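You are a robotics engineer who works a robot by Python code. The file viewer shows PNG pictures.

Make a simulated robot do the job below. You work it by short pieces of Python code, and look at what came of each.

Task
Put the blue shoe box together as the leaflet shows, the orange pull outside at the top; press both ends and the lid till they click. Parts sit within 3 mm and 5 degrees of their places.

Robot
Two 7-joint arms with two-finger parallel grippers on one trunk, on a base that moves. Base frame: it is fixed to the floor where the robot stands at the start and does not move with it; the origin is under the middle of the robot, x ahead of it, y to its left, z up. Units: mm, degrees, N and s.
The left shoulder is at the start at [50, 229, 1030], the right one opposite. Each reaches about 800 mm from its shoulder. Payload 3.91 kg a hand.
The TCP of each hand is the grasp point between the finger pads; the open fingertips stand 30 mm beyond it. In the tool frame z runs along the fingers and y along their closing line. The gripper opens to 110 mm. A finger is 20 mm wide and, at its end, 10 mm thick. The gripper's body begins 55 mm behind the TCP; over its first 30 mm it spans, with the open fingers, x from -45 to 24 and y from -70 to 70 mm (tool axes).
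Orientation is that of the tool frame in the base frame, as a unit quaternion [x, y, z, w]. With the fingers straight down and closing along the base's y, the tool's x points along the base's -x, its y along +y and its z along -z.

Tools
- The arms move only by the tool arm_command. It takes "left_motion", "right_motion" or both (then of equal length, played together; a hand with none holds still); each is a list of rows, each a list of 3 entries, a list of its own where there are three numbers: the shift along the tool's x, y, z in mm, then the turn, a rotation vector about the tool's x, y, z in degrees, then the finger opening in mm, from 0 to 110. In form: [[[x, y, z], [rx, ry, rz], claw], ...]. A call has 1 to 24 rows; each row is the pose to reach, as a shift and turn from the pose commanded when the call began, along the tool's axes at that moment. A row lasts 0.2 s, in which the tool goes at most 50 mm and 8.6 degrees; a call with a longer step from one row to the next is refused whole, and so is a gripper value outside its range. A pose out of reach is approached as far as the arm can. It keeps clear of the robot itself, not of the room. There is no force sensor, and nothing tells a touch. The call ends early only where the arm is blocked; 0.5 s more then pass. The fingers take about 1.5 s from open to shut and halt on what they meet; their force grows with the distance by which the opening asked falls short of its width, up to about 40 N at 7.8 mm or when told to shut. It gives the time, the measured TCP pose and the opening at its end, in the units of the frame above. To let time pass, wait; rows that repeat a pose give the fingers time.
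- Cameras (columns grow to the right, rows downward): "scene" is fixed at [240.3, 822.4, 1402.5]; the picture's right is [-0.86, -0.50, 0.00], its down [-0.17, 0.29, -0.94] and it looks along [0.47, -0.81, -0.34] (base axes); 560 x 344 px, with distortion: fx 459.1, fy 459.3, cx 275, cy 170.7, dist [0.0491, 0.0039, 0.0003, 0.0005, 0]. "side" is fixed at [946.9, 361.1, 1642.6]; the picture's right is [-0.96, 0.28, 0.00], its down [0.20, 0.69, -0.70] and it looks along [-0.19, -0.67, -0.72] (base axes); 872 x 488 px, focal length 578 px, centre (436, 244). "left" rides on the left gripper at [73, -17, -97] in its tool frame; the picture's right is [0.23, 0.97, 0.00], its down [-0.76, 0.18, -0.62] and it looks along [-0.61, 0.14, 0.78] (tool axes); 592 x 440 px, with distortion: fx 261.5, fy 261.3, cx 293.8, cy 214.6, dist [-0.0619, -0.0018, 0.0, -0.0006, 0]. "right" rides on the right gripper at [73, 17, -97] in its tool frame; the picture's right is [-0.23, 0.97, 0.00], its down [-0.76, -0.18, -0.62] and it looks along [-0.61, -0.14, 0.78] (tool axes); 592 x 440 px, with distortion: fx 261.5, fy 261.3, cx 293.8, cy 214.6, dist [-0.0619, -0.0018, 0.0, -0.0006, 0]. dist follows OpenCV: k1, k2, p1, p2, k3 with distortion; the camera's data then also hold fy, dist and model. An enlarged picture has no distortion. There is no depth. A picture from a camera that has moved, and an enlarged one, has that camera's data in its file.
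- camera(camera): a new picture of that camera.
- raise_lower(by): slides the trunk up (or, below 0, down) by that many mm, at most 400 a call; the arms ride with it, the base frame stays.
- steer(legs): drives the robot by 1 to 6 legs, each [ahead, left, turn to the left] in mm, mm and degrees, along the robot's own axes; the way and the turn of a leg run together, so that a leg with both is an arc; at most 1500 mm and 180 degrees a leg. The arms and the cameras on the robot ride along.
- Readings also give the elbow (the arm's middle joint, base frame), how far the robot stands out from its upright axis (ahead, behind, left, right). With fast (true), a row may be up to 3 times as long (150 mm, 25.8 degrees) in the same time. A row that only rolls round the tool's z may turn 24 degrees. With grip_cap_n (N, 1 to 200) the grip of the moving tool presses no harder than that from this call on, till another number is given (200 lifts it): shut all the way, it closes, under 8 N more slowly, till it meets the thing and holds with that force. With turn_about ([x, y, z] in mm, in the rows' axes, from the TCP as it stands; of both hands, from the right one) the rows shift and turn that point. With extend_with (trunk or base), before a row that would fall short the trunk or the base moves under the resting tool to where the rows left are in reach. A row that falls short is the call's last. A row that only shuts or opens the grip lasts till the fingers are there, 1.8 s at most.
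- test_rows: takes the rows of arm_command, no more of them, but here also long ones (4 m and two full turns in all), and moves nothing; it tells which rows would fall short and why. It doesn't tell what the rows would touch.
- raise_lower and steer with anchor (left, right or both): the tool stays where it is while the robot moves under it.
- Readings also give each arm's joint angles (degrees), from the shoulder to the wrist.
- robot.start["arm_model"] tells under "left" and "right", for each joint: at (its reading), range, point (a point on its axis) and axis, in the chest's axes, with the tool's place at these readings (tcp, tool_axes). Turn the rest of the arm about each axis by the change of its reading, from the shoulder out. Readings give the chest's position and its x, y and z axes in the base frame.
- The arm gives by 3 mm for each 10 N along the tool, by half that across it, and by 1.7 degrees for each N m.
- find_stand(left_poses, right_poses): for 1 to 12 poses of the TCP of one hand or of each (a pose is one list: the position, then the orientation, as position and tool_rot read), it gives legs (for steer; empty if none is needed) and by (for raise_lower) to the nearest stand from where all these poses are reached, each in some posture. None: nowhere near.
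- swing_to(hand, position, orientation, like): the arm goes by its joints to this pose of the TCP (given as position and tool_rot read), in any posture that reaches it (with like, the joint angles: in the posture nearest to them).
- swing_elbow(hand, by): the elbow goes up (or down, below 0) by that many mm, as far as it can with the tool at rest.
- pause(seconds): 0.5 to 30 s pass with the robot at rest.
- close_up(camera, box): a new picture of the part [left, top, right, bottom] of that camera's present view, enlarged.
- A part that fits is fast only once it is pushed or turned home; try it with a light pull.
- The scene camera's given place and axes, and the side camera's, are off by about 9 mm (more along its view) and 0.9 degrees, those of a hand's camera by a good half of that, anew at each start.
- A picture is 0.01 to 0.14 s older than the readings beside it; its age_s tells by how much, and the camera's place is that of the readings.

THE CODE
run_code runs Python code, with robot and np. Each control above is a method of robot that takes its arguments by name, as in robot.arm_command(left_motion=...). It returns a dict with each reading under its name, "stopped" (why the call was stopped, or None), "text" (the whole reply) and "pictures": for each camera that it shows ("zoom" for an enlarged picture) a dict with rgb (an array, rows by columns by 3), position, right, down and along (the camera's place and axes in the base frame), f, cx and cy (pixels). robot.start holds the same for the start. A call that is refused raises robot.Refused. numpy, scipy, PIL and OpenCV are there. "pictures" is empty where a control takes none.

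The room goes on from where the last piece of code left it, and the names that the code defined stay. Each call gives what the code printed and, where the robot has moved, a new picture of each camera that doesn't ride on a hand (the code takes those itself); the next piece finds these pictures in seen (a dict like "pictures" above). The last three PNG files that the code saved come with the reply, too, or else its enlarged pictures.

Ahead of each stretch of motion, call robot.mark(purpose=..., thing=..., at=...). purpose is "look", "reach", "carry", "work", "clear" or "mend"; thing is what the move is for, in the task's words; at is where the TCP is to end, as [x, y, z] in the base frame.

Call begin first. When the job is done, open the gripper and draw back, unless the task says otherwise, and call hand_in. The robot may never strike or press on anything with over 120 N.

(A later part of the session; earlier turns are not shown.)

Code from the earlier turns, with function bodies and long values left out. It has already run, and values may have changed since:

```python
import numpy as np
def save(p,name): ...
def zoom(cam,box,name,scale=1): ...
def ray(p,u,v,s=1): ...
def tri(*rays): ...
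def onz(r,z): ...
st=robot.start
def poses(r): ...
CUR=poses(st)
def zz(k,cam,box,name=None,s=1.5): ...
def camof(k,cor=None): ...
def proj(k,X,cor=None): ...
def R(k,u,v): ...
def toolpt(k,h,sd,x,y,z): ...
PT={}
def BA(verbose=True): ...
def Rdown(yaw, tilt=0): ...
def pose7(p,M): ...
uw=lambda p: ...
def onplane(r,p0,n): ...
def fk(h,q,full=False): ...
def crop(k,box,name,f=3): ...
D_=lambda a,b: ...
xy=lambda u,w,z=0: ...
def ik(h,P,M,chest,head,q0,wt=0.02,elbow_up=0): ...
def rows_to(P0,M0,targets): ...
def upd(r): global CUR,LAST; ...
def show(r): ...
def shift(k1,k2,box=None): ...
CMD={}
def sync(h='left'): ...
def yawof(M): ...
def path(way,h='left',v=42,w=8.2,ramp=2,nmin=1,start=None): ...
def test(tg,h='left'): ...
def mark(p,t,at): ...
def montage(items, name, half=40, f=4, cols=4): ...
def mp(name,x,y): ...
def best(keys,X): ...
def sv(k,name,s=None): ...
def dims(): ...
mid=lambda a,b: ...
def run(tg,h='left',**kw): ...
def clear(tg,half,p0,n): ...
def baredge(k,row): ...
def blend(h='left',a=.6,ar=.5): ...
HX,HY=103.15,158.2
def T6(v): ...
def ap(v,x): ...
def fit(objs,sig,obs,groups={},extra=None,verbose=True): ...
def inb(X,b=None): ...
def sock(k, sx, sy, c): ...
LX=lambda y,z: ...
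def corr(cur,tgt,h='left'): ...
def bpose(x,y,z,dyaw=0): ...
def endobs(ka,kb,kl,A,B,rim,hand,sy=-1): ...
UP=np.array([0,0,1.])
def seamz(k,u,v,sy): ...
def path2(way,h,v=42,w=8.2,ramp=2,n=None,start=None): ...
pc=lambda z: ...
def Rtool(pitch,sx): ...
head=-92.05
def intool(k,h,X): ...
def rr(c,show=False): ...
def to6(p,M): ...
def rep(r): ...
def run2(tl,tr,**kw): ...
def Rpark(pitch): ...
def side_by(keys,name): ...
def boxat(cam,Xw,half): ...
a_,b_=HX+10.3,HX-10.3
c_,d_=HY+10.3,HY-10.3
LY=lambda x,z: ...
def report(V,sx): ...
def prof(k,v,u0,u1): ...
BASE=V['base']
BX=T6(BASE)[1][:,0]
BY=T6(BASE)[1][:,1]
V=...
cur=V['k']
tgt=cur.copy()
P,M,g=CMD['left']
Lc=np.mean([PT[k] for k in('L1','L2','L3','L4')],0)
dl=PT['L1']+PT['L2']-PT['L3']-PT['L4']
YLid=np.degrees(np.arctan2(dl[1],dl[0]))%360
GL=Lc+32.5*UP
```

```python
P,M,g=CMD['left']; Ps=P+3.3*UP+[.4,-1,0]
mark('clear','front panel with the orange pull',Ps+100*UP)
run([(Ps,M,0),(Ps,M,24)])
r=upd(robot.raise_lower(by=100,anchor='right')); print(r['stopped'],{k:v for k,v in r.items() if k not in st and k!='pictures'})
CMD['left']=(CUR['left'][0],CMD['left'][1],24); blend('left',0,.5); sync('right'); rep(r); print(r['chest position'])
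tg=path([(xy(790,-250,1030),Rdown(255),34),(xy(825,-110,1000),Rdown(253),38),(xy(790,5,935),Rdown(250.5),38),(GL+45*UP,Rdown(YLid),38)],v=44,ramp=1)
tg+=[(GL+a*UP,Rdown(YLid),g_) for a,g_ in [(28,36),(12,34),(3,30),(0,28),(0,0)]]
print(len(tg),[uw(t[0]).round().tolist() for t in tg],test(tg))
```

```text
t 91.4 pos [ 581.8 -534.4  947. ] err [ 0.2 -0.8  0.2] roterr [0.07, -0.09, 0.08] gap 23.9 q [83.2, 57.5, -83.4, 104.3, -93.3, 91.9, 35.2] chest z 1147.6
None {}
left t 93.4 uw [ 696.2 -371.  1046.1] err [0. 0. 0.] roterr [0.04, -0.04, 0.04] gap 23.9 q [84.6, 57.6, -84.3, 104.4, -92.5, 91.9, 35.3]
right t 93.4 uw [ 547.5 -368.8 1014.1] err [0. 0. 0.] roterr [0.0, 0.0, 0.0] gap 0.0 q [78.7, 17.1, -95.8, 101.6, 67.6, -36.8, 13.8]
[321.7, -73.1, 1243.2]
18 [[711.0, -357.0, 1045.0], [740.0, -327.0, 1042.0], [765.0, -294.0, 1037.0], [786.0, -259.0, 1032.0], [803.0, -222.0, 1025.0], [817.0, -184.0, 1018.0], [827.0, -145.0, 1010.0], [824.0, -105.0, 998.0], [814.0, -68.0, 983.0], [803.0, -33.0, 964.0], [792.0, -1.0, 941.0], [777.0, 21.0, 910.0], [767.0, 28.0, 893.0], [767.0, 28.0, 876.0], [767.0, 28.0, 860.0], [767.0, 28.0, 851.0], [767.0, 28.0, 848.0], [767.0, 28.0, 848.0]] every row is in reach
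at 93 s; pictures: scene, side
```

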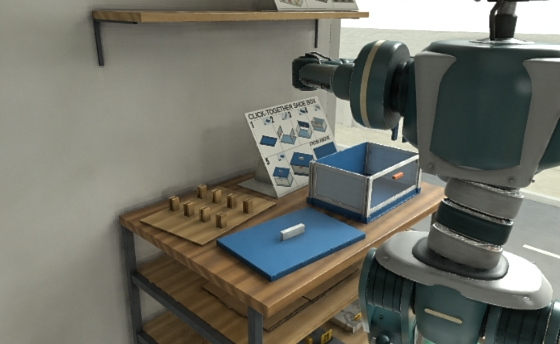

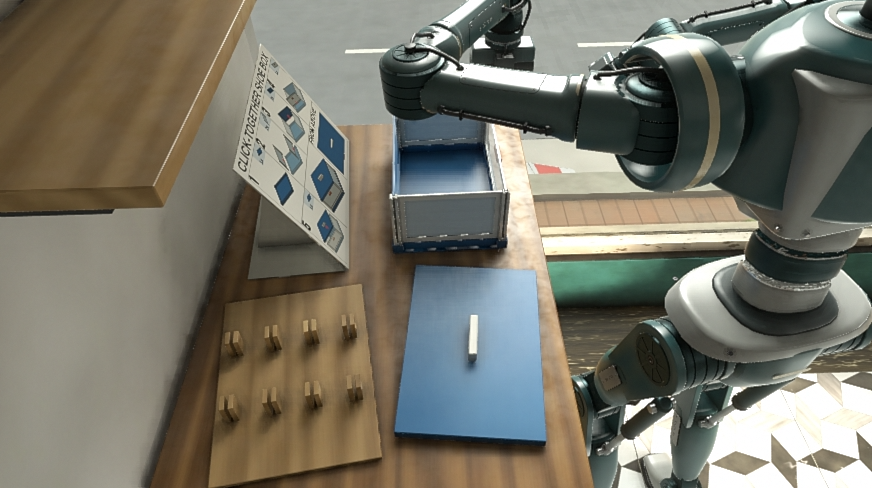

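```python
zz('bx1','scene',[300,135,425,228],'a.png',2.3); zz('bx2','side',[380,180,520,258],'b.png',1.5)
mark('reach','lid',GL)
run(tg)
zz('L2l','left',[150,60,450,280],'c.png',2); zz('L2c','scene',[210,185,372,290],None,2)
```

```text
t 97.9 pos [ 750.6 -166.   848.4] err [ 1.4 -0.4  0.5] roterr [-0.25, -0.04, -0.19] gap 13.4 q [78.9, 124.2, -139.6, 130.6, -132.5, 43.9, 4.0] chest z 1246.2
at 98 s; pictures: scene, side, a.png, b.png, c.png
```

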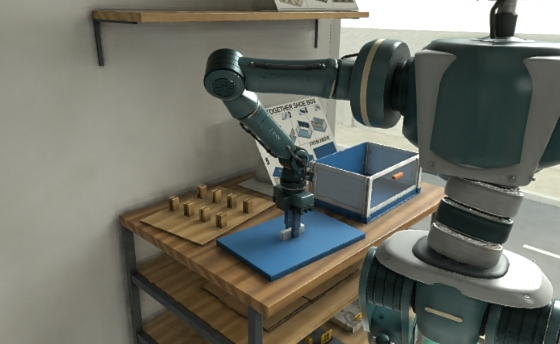

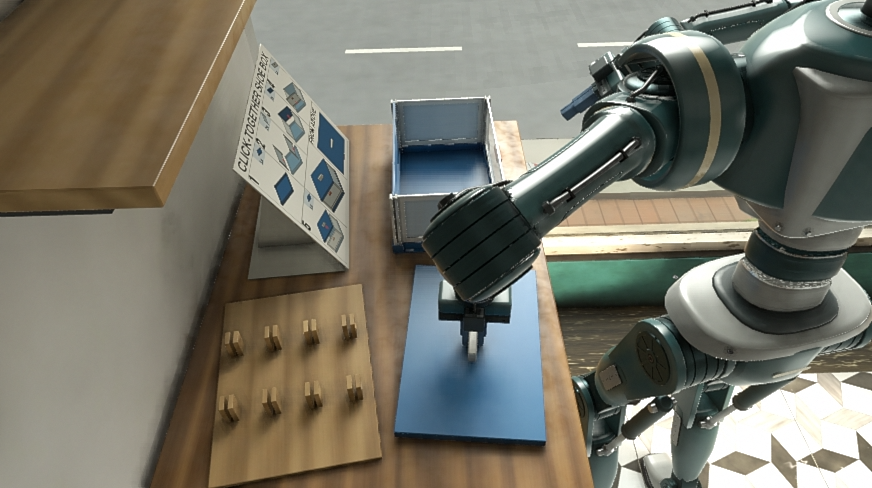

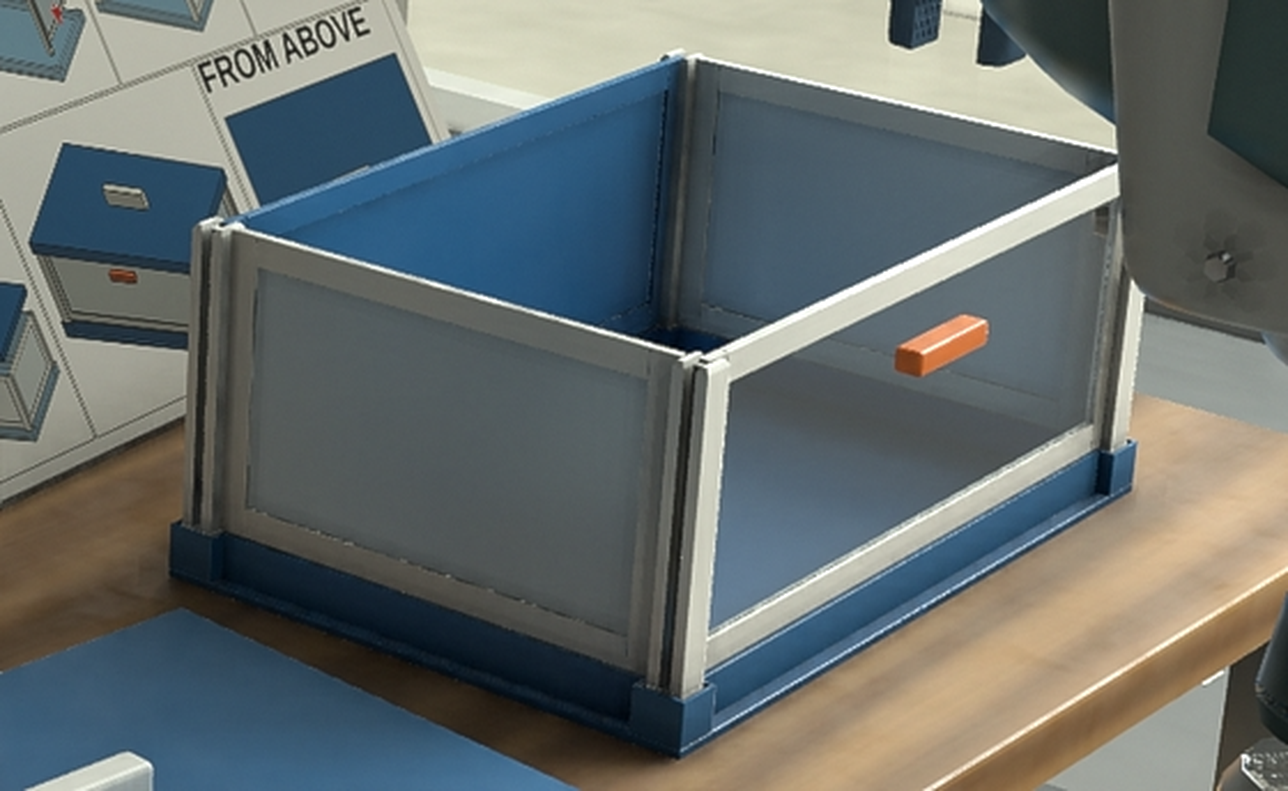

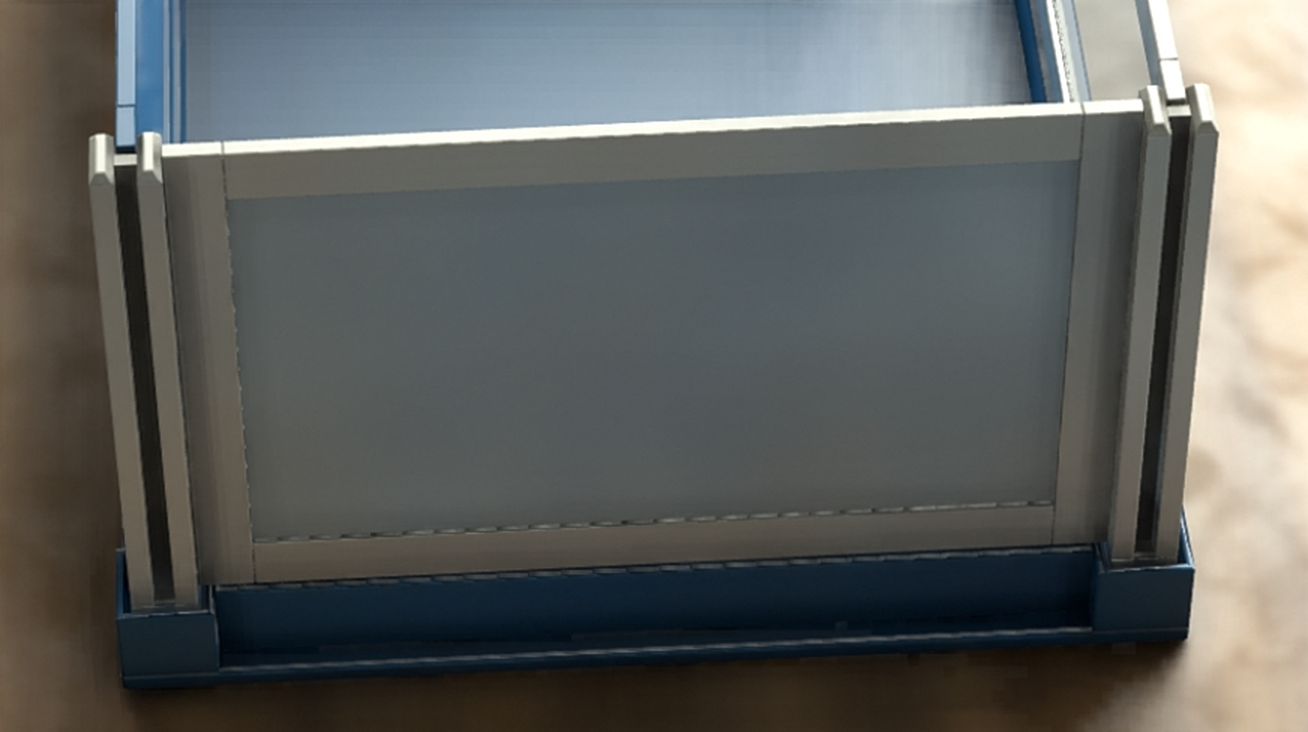

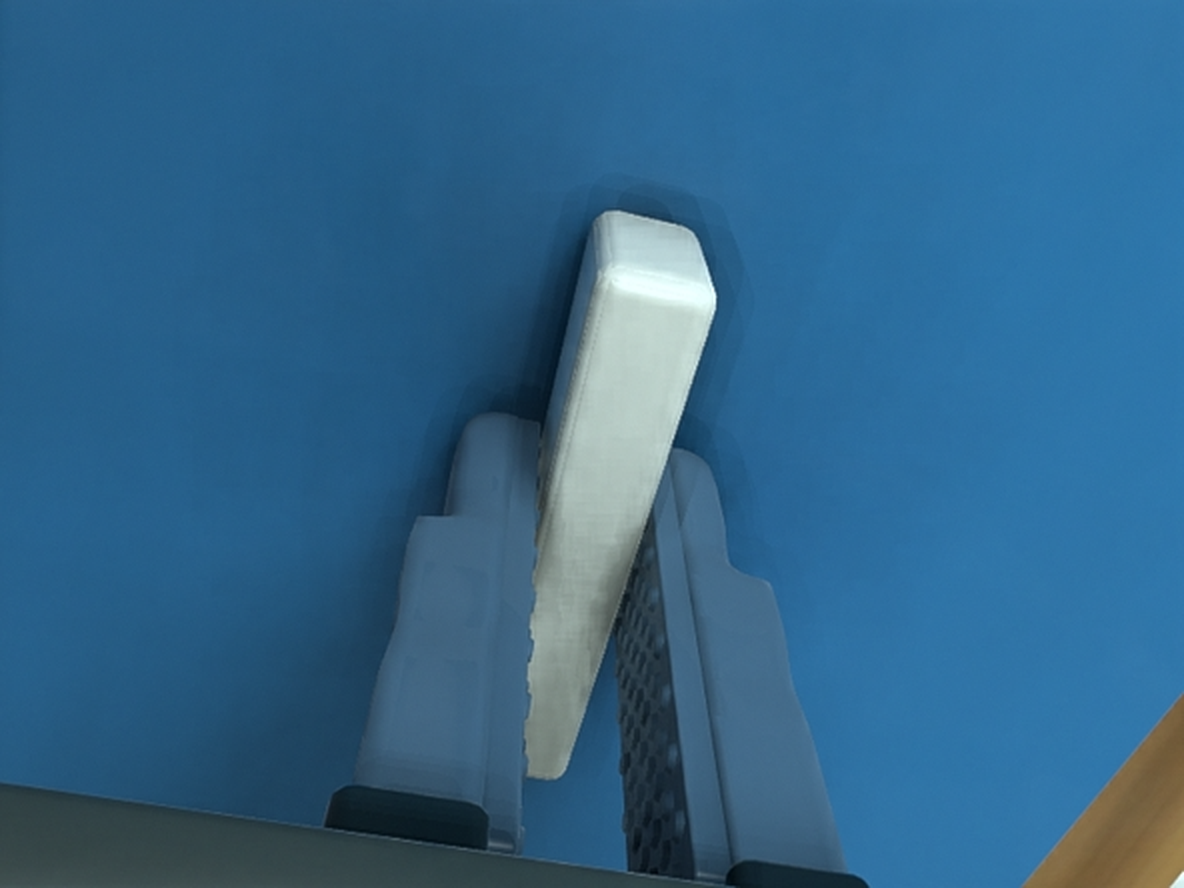

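```python
ob=[('base','bx2',117,617,(a_,c_,0)),('base','bx2',214,613,(b_,c_,0)),('base','bx2',1098,572,(-b_,c_,0)),('base','bx2',1195,568,(-a_,c_,0)),
('base','bx1',684,703,(-a_,c_,0)),('base','bx1',632,684,(-b_,c_,0)),('base','bx1',716,686,(-a_,d_,0)),('base','bx1',170,525,(a_,c_,0)),('base','bx1',1137,441,(-a_,-c_,0)),('base','bx1',1116,453,(-a_,-d_,0))]
print(BASE); V=fit({'base':BASE},{'base':[3,3,.01,.001,.001,.5]},ob); BASE=V['base']; BX=T6(BASE)[1][:,0]; BY=T6(BASE)[1][:,1]; YL=BASE[5]+270
blend('left',.6,.5); Pg,Mg_,_=CMD['left']
HL=ap(BASE,(0,0,120+6+49))
carry=path([(Pg+[0,0,30],Mg_,0),(xy(780,25,915),Rdown(250.5),0),(xy(830,10,1000),Rdown(253),0),(xy(825,-170,1010),Rdown(255),0),(HL+20*BY+8*UP,Rdown(YL),0),(HL,Rdown(YL),0)],v=30)
print(len(carry),[uw(t[0]).round().tolist() for t in carry]); t=test(carry); print(t)
if t.startswith('every'):
    mark('carry','lid',HL-19*UP)
    run(carry[:3]); zz('L3l','left',[150,60,450,280],None,2); print(shift('L2l','L3l',(260,80,400,220)))
    if CUR['left'][2]>10: run(carry[3:])
    zz('vB','right',boxat('right',ap(BASE,(-HX-5,-HY,126)),30),None,1); zz('vD','right',boxat('right',ap(BASE,(-HX-5,HY,126)),30),None,1)
    side_by(['vB','vD'],'a.png')
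    zz('vS','side',[378,160,523,241],'b.png',1.5); zz('vC','scene',[298,128,425,206],'c.png',2.3)
```

```text
[ 681.2 -556.7  820.8    0.     0.   -13.3]
base [681.84, -558.55, 820.8, 0.0, 0.0, -13.18] +- [0.14, 0.15, 0.01, 0.0, 0.0, 0.05]
groups [] big [('base', 'bx1', 632, 684, [0.43, 0.56]), ('base', 'bx1', 170, 525, [0.13, -0.82]), ('base', 'bx1', 1116, 453, [-0.89, 1.07])]
21 [[768.0, 28.0, 858.0], [768.0, 28.0, 877.0], [776.0, 26.0, 905.0], [788.0, 24.0, 932.0], [802.0, 22.0, 957.0], [818.0, 19.0, 982.0], [831.0, 6.0, 1001.0], [832.0, -23.0, 1005.0], [832.0, -52.0, 1007.0], [831.0, -81.0, 1008.0], [829.0, -111.0, 1009.0], [827.0, -140.0, 1010.0], [825.0, -169.0, 1010.0], [822.0, -198.0, 1010.0], [817.0, -227.0, 1010.0], [812.0, -255.0, 1009.0], [807.0, -284.0, 1008.0], [802.0, -313.0, 1006.0], [800.0, -342.0, 1004.0], [800.0, -361.0, 1000.0], [800.0, -370.0, 996.0]]
every row is in reach
t 99.0 pos [ 757.8 -168.6  907. ] err [0.5 0.8 1.8] roterr [0.17, 0.39, 0.18] gap 13.3 q [71.0, 131.7, -123.8, 137.0, -120.0, 49.2, -5.1] chest z 1248.0
((-0.02601106728897662, -0.0848121150065424), 0.9134108299090539)
t 102.9 pos [ 682.5 -559.4  995.1] err [ 0.7 -0.8 -0.7] roterr [-0.16, 0.02, 0.1] gap 13.3 q [72.5, 64.0, -77.2, 92.2, -97.8, 87.1, 16.6] chest z 1244.2
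at 103 s; pictures: scene, side, a.png, b.png, c.png
```

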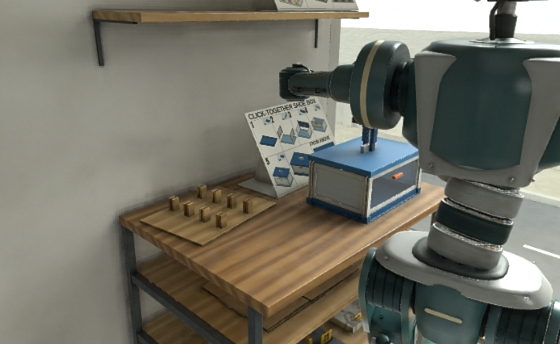

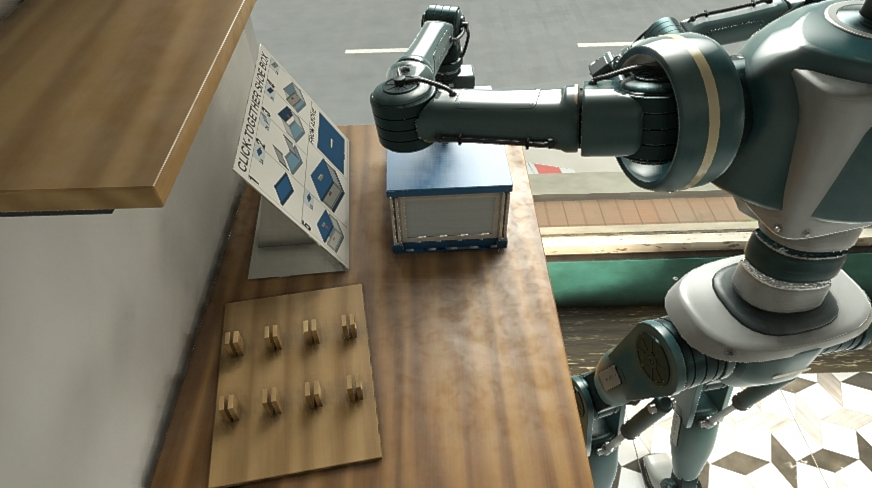

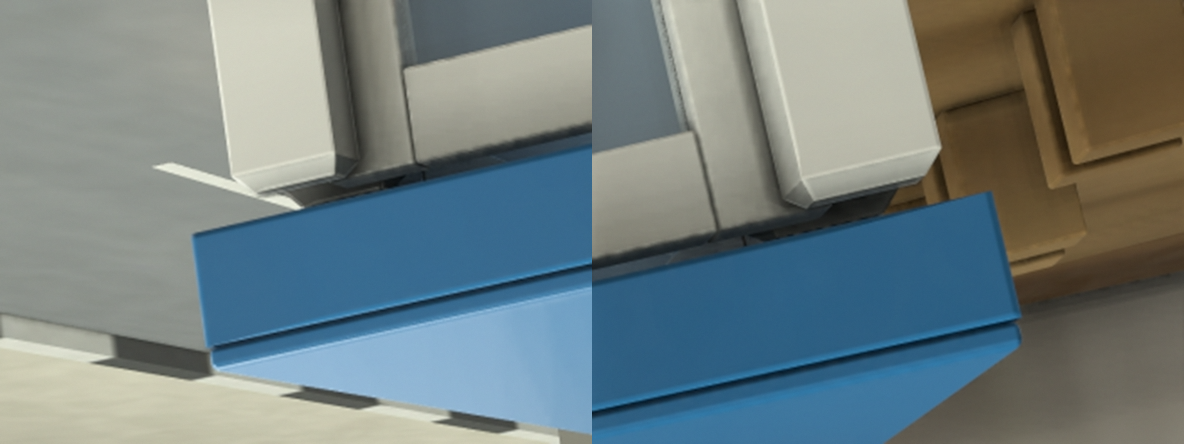

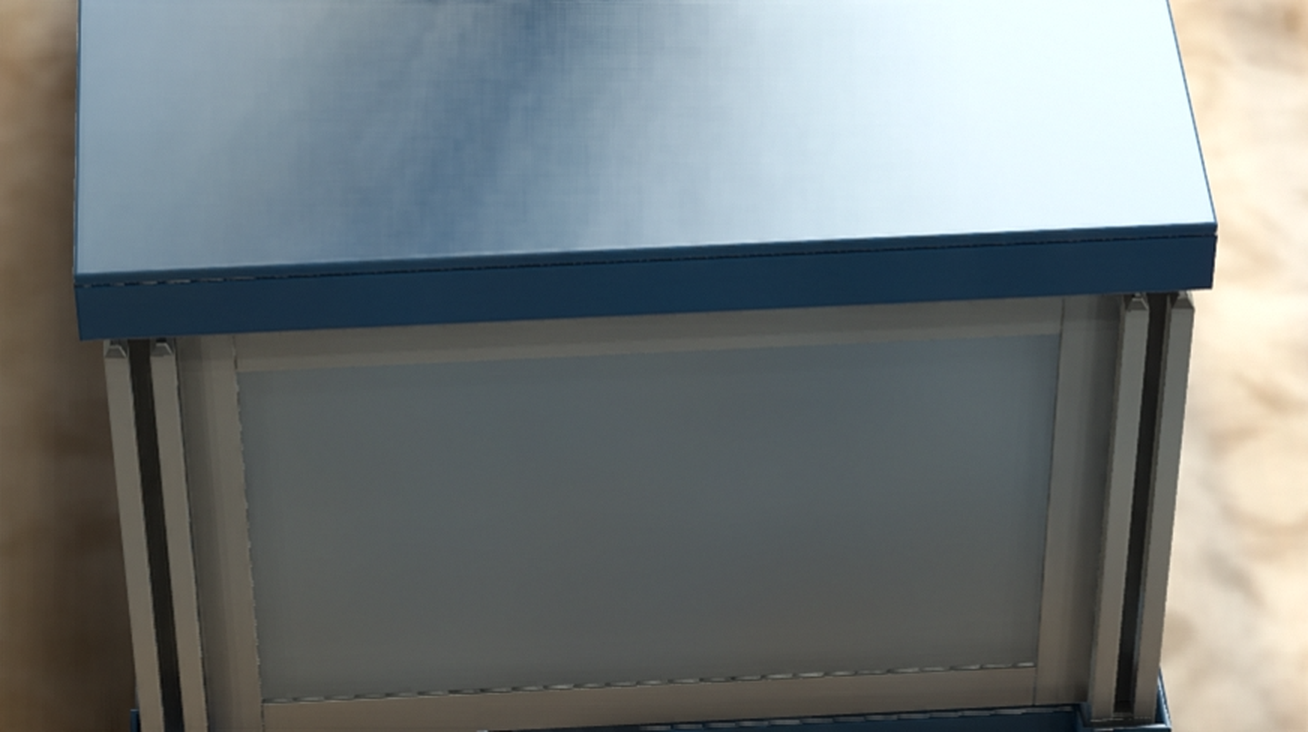

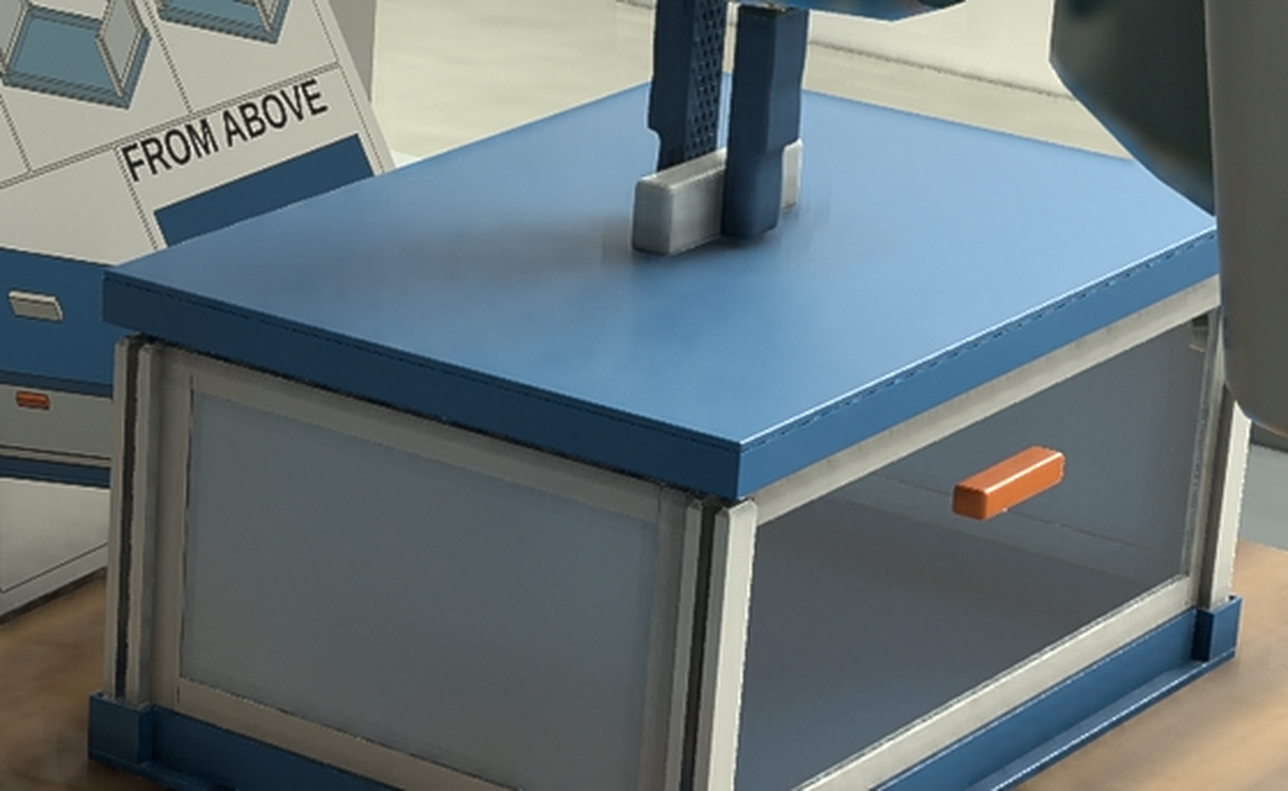

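```python
lx,ly=113.3,168.4
ox=[('base','vB',231,178,(-HX-7,-HY-7,117)),('base','vB',334,153,(-HX-7,-HY+7,117)),('base','vD',209,178,(-HX-7,HY-7,117)),('base','vD',349,146,(-HX-7,HY+7,117)),
('base','vS',105,359,(HX+7,HY+7,117)),('base','vS',1194,307,(-HX-7,HY+7,117)),('base','vS',238,373,(84,HY+2,108)),('base','vS',1060,334,(-84,HY+2,108)),
('base','vC',191,389,(84,HY+2,108)),('base','vC',657,521,(-84,HY+2,108)),('base','vC',89,699,(a_,c_,0)),('base','vC',1241,599,(-a_,-c_,0))]
o=ox+[('l','vB',193,236,(-lx,-ly,0)),('l','vB',209,348,(-lx,-ly,13)),('l','vD',400,191,(-lx,ly,0)),('l','vD',428,319,(-lx,ly,13)),
('l','vS',79,341,(lx,ly,0)),('l','vS',1213,288,(-lx,ly,0)),('l','vS',75,276,(lx,ly,16)),('l','vS',1216,224,(-lx,ly,16)),('l','vS',78,5,*LY(lx,16)),('l','vS',1170,3,*LY(-lx,16)),
('l','vC',103,321,(lx,ly,0)),('l','vC',104,271,(lx,ly,16)),('l','vC',738,502,(-lx,ly,0)),('l','vC',741,443,(-lx,ly,16)),('l','vC',400,168,*LY(lx,16)),('l','vC',640,84,*LY(lx,16)),('l','vC',820,94,*LX(-ly,16)),('l','vC',1120,158,*LX(-ly,16))]
V=fit({'base':BASE,'l':bpose(0,0,126)},{'base':[.5,.5,.01,.001,.001,.08],'l':[5,5,3,1,1,2]},o,{'vB':0,'vD':0,'vS':1,'vC':2})
def repl(V):
    for sx,sy in[(1,-1),(-1,-1),(1,1),(-1,1)]: print((sx,sy),inb(ap(V['l'],(sx*lx,sy*ly,0)),V['base'])-[sx*lx,sy*ly,120])
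repl(V)
```

```text
base [681.75, -558.58, 820.8, 0.0, 0.0, -13.15] +- [0.42, 0.42, 0.01, 0.0, 0.0, 0.05]
l [682.4, -559.81, 945.72, 0.02, -0.13, -13.06] +- [0.46, 0.46, 0.19, 0.05, 0.07, 0.07]
groups [0.14, 0.03, -0.01, 0.3, 0.17, -0.96, -0.01, -0.01, 0.12, -0.08, -0.08, -0.14, 0.05, 0.02, 0.11, -0.01, 0.02, -1.0] big [('base', 'vS', 1194, 307, [0.17, 0.5]), ('base', 'vC', 657, 521, [0.31, 1.13]), ('base', 'vC', 89, 699, [-0.12, -1.36]), ('base', 'vC', 1241, 599, [0.06, -1.05]), ('l', 'vB', 193, 236, [0.15, 0.65]), ('l', 'vD', 400, 191, [0.02, 0.68]), ('l', 'vS', 79, 341, [0.46, -0.5]), ('l', 'vC', 741, 443, [0.12, 1.06])]
(1, -1) [ 1.2 -0.9  5.1]
(-1, -1) [ 1.2 -1.2  4.6]
(1, 1) [ 0.7 -0.9  5.2]
(-1, 1) [ 0.7 -1.2  4.7]
at 103 s; pictures: none, as the robot has not moved
```

```python
cur=V['l']; tgt=cur.copy(); tgt[:3]+=-0.75*BX+0.75*BY; tgt[5]-=0.06; tgt[4]+=0.08
P,M,g=corr(cur,tgt)
run([(P-a*UP,M,0) for a in (1.5,4,7,10,13)])
def lidpics(n):
    zz(n+'B','right',boxat('right',ap(BASE,(-HX-5,-HY,118)),30),None,1); zz(n+'D','right',boxat('right',ap(BASE,(-HX-5,HY,118)),30),None,1)
    side_by([n+'B',n+'D'],'a.png')
    zz(n+'S','side',[378,160,523,241],'b.png',1.5); zz(n+'C','scene',[298,135,425,228],'c.png',2.3)
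lidpics('w')
```

```text
t 104.3 pos [ 680.7 -557.8  983.9] err [-0.7 -0.1  1.1] roterr [0.34, 0.21, 0.16] gap 13.3 q [71.2, 63.5, -77.6, 91.4, -98.0, 85.9, 16.3] chest z 1244.2
at 104 s; pictures: scene, side, a.png, b.png, c.png
```

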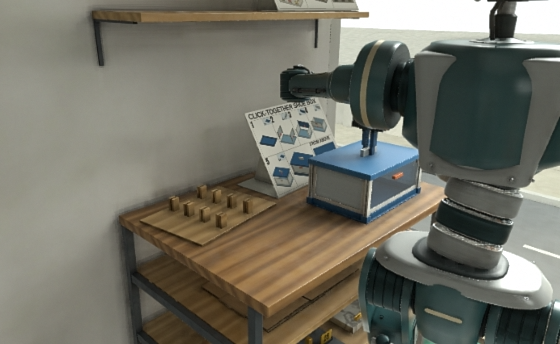

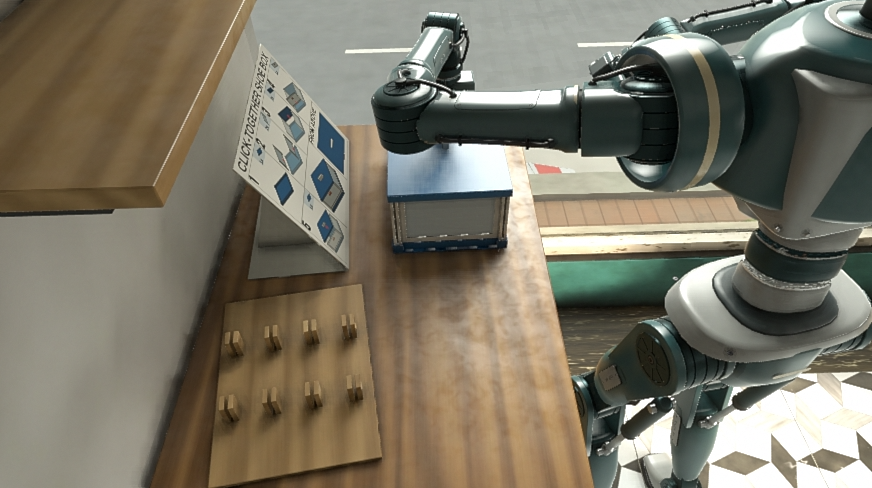

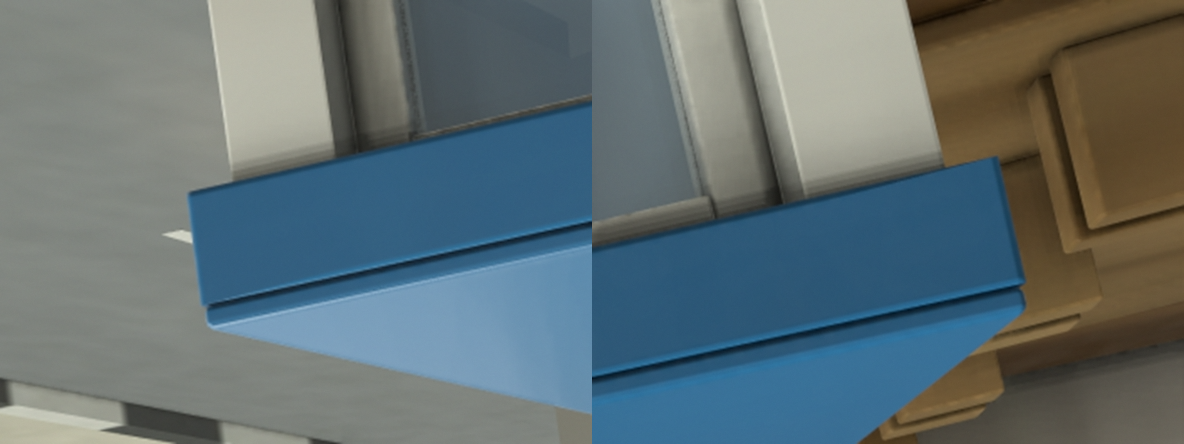

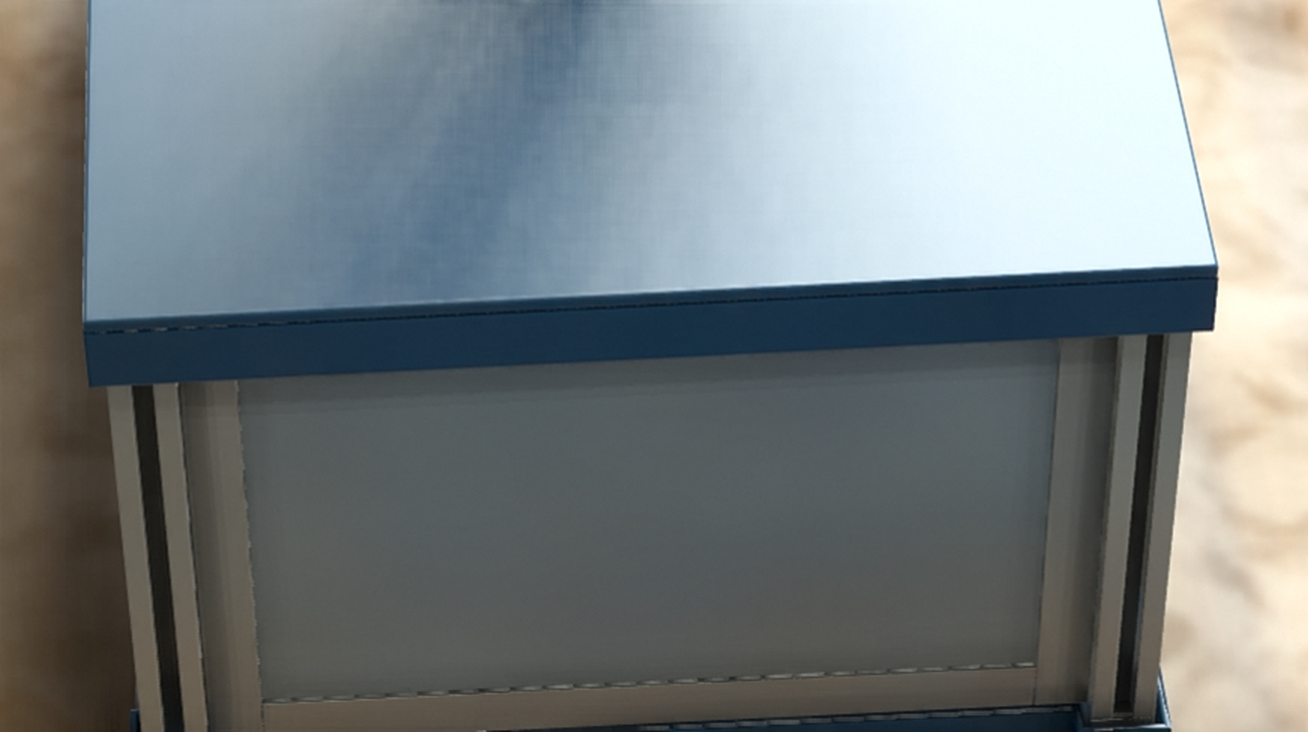

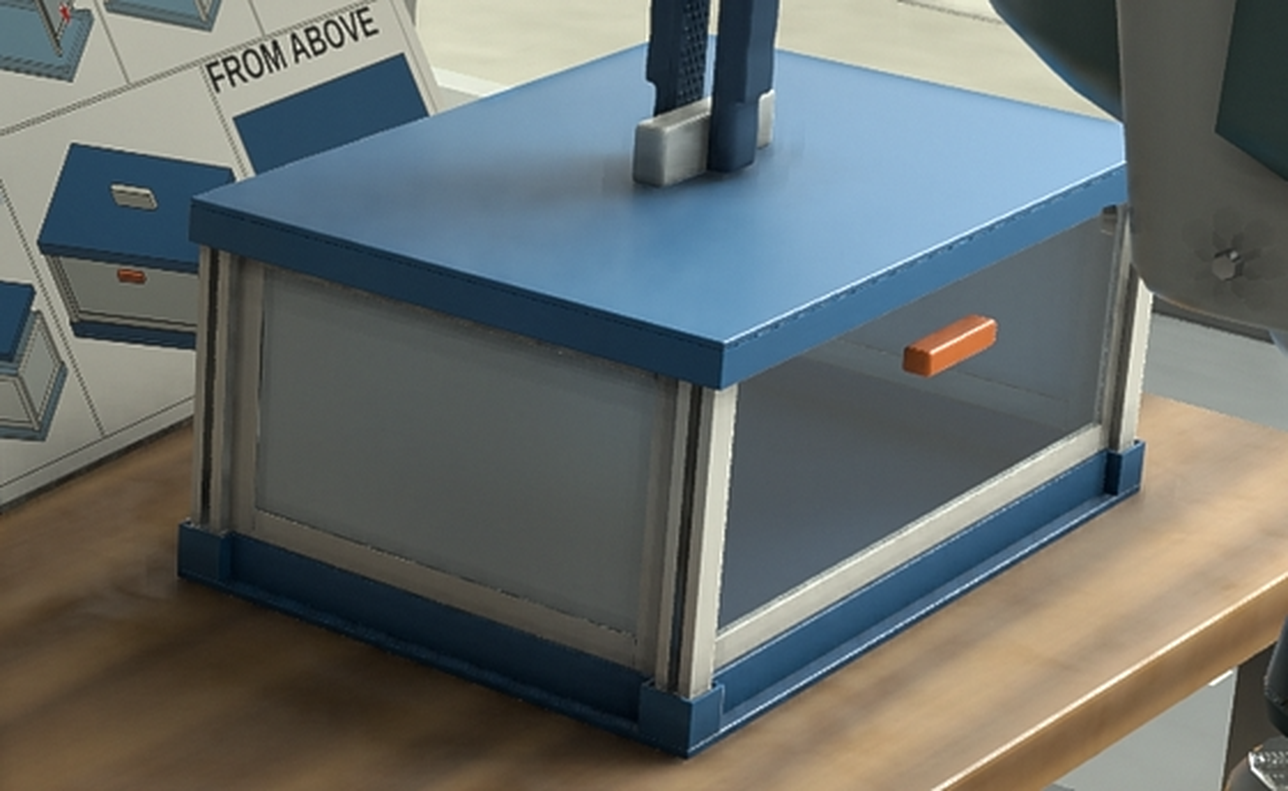

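```python
GR={'vB':0,'vD':0,'vS':1,'vC':2}
def lidfit(n,B,D,S,C):
    o=ox+[('l',n+'B',*B[0],(-lx,-ly,0)),('l',n+'B',*B[1],(-lx,-ly,13)),('l',n+'D',*D[0],(-lx,ly,0)),('l',n+'D',*D[1],(-lx,ly,13))]
    o+=[('l',n+'S',*uv,X_) for uv,X_ in zip(S,[(lx,ly,0),(-lx,ly,0),(lx,ly,16),(-lx,ly,16)])]
    o+=[('l',n+'C',*uv,X_) for uv,X_ in zip(C[:4],[(lx,ly,0),(lx,ly,16),(-lx,ly,0),(-lx,ly,16)])]+[('l',n+'C',*C[4],*LY(lx,16)),('l',n+'C',*C[5],*LX(-ly,16)),('l',n+'C',*C[6],*LX(-ly,16))]
    g=dict(GR); g.update({n+'B':0,n+'D':0,n+'S':1,n+'C':2})
    V=fit({'base':BASE,'l':bpose(0,0,112)},{'base':[.5,.5,.01,.001,.001,.08],'l':[5,5,9,1,1,2]},o,g); repl(V); return V
V=lidfit('w',[(189,192),(204,305)],[(407,156),(433,285)],[(89,387),(1214,330),(84,322),(1218,266)],[(190,240),(191,198),(722,390),(725,343),(635,45),(790,53),(1110,122)])
```

```text
base [681.72, -558.69, 820.8, 0.0, 0.0, -13.13] +- [0.43, 0.43, 0.01, 0.0, 0.0, 0.06]
l [681.65, -558.94, 933.26, 0.59, 0.18, -13.0] +- [0.47, 0.47, 0.19, 0.05, 0.07, 0.08]
groups [0.13, 0.02, -0.0, 0.33, 0.08, -1.02, -0.0, 0.0, 0.08, -0.02, 0.08, -0.03, 0.06, 0.02, 0.12, 0.0, 0.2, -1.3] big [('base', 'vS', 1194, 307, [0.12, 0.67]), ('base', 'vC', 657, 521, [0.39, 0.95]), ('base', 'vC', 89, 699, [-0.05, -1.48]), ('base', 'vC', 1241, 599, [0.03, -1.27]), ('l', 'wB', 189, 192, [0.12, 0.71]), ('l', 'wD', 407, 156, [0.0, 0.77]), ('l', 'wS', 89, 387, [0.44, -0.61]), ('l', 'wS', 1214, 330, [-0.2, -0.51]), ('l', 'wC', 725, 343, [0.02, 0.6])]
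(1, -1) [ 0.4  0.  -9.6]
(-1, -1) [ 0.4 -0.5 -8.9]
(1, 1) [-0.4 -0.  -6.2]
(-1, 1) [-0.4 -0.5 -5.5]
at 104 s; pictures: none, as the robot has not moved
```

```python
cur=V['l']; tgt=cur.copy(); tgt[3]-=0.35
P,M,g=corr(cur,tgt); P=CMD['left'][0].copy()
mark('work','lid',P-6*UP)
run([(P-a*UP,M,0) for a in (3,7,11,14,15.5)])
lidpics('x')
```

```text
t 105.5 pos [ 682.4 -558.3  977.4] err [ 1.  -0.6 10.1] roterr [0.09, -0.05, 0.16] gap 13.3 q [70.4, 63.4, -77.6, 91.1, -98.7, 84.7, 16.1] chest z 1245.1
at 106 s; pictures: scene, side, a.png, b.png, c.png
```

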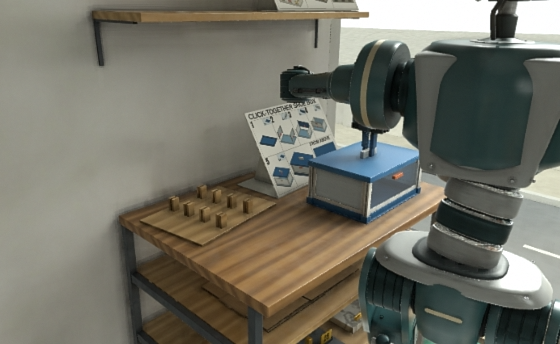

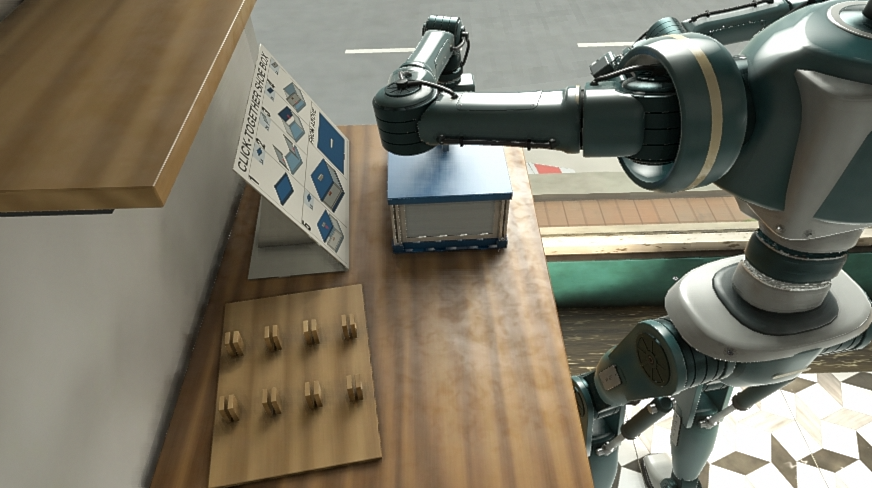

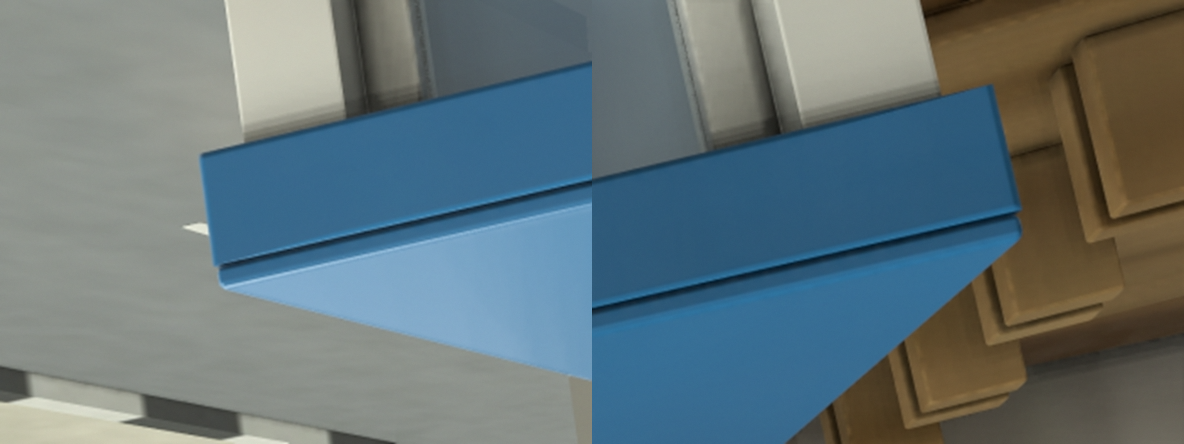

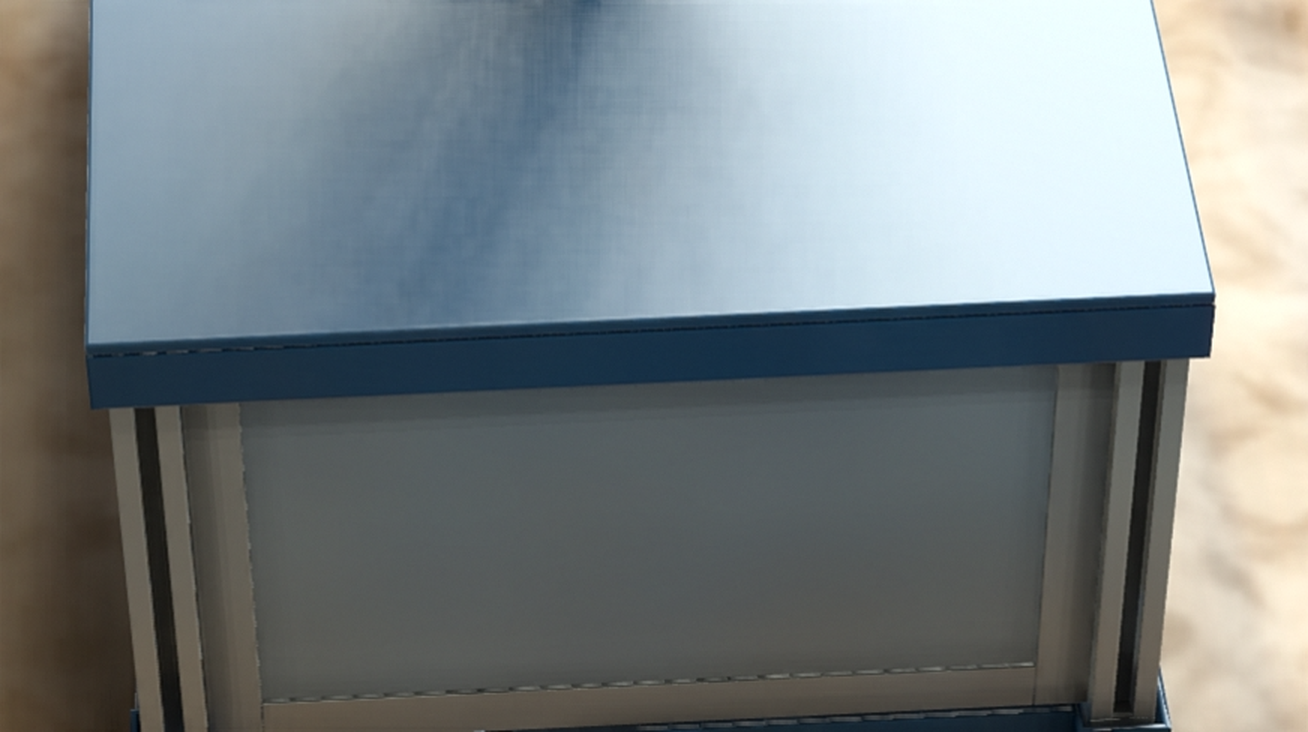

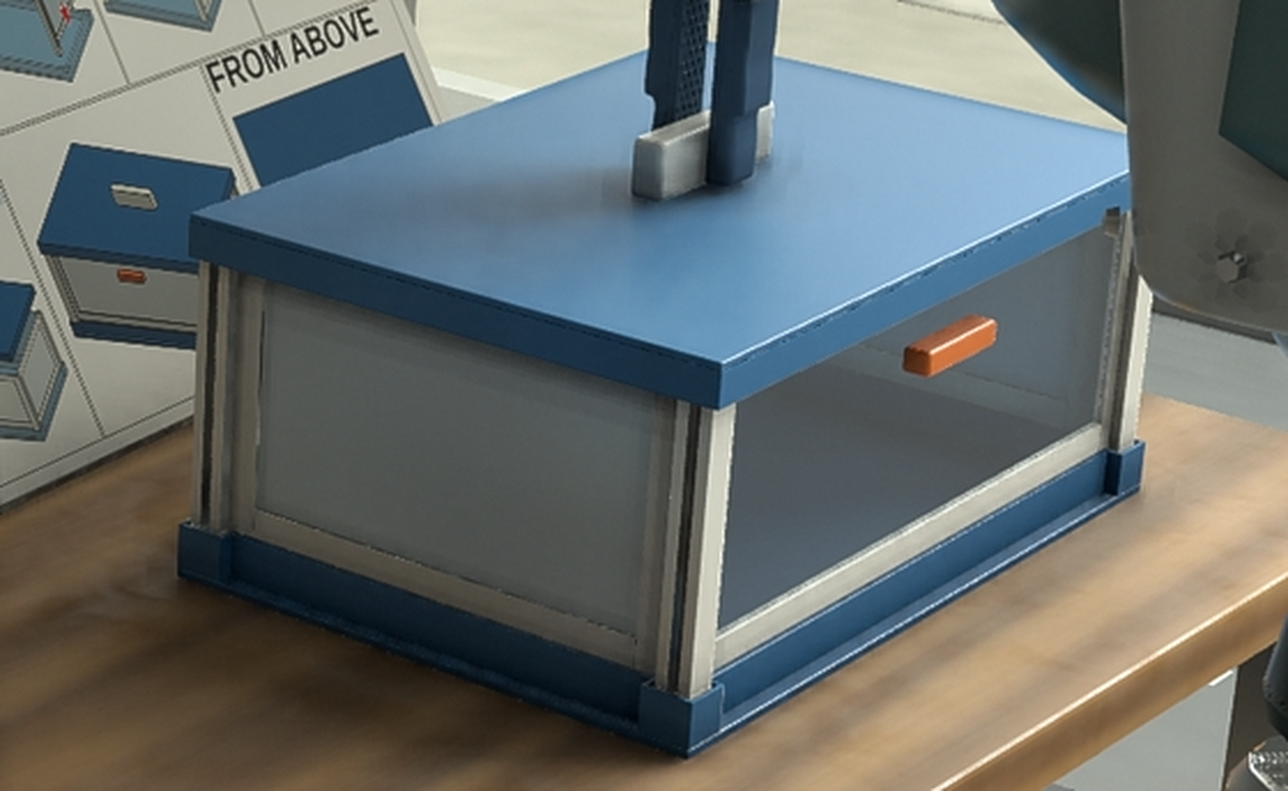

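```python
print(CMD['left']); print(CMD['right'])
lidpics('x2')
```

```text
(array([ 681.4, -557.7,  967.3]), array([[-0.2, -1. , -0. ],
       [-1. ,  0.2, -0. ],
       [ 0. ,  0. , -1. ]]), 0)
(array([ 437.4, -494.4, 1014.1]), array([[-0.7,  0.3,  0.7],
       [ 0.2,  1. , -0.2],
       [-0.7,  0. , -0.7]]), 0)
at 106 s; pictures: a.png, b.png, c.png
```

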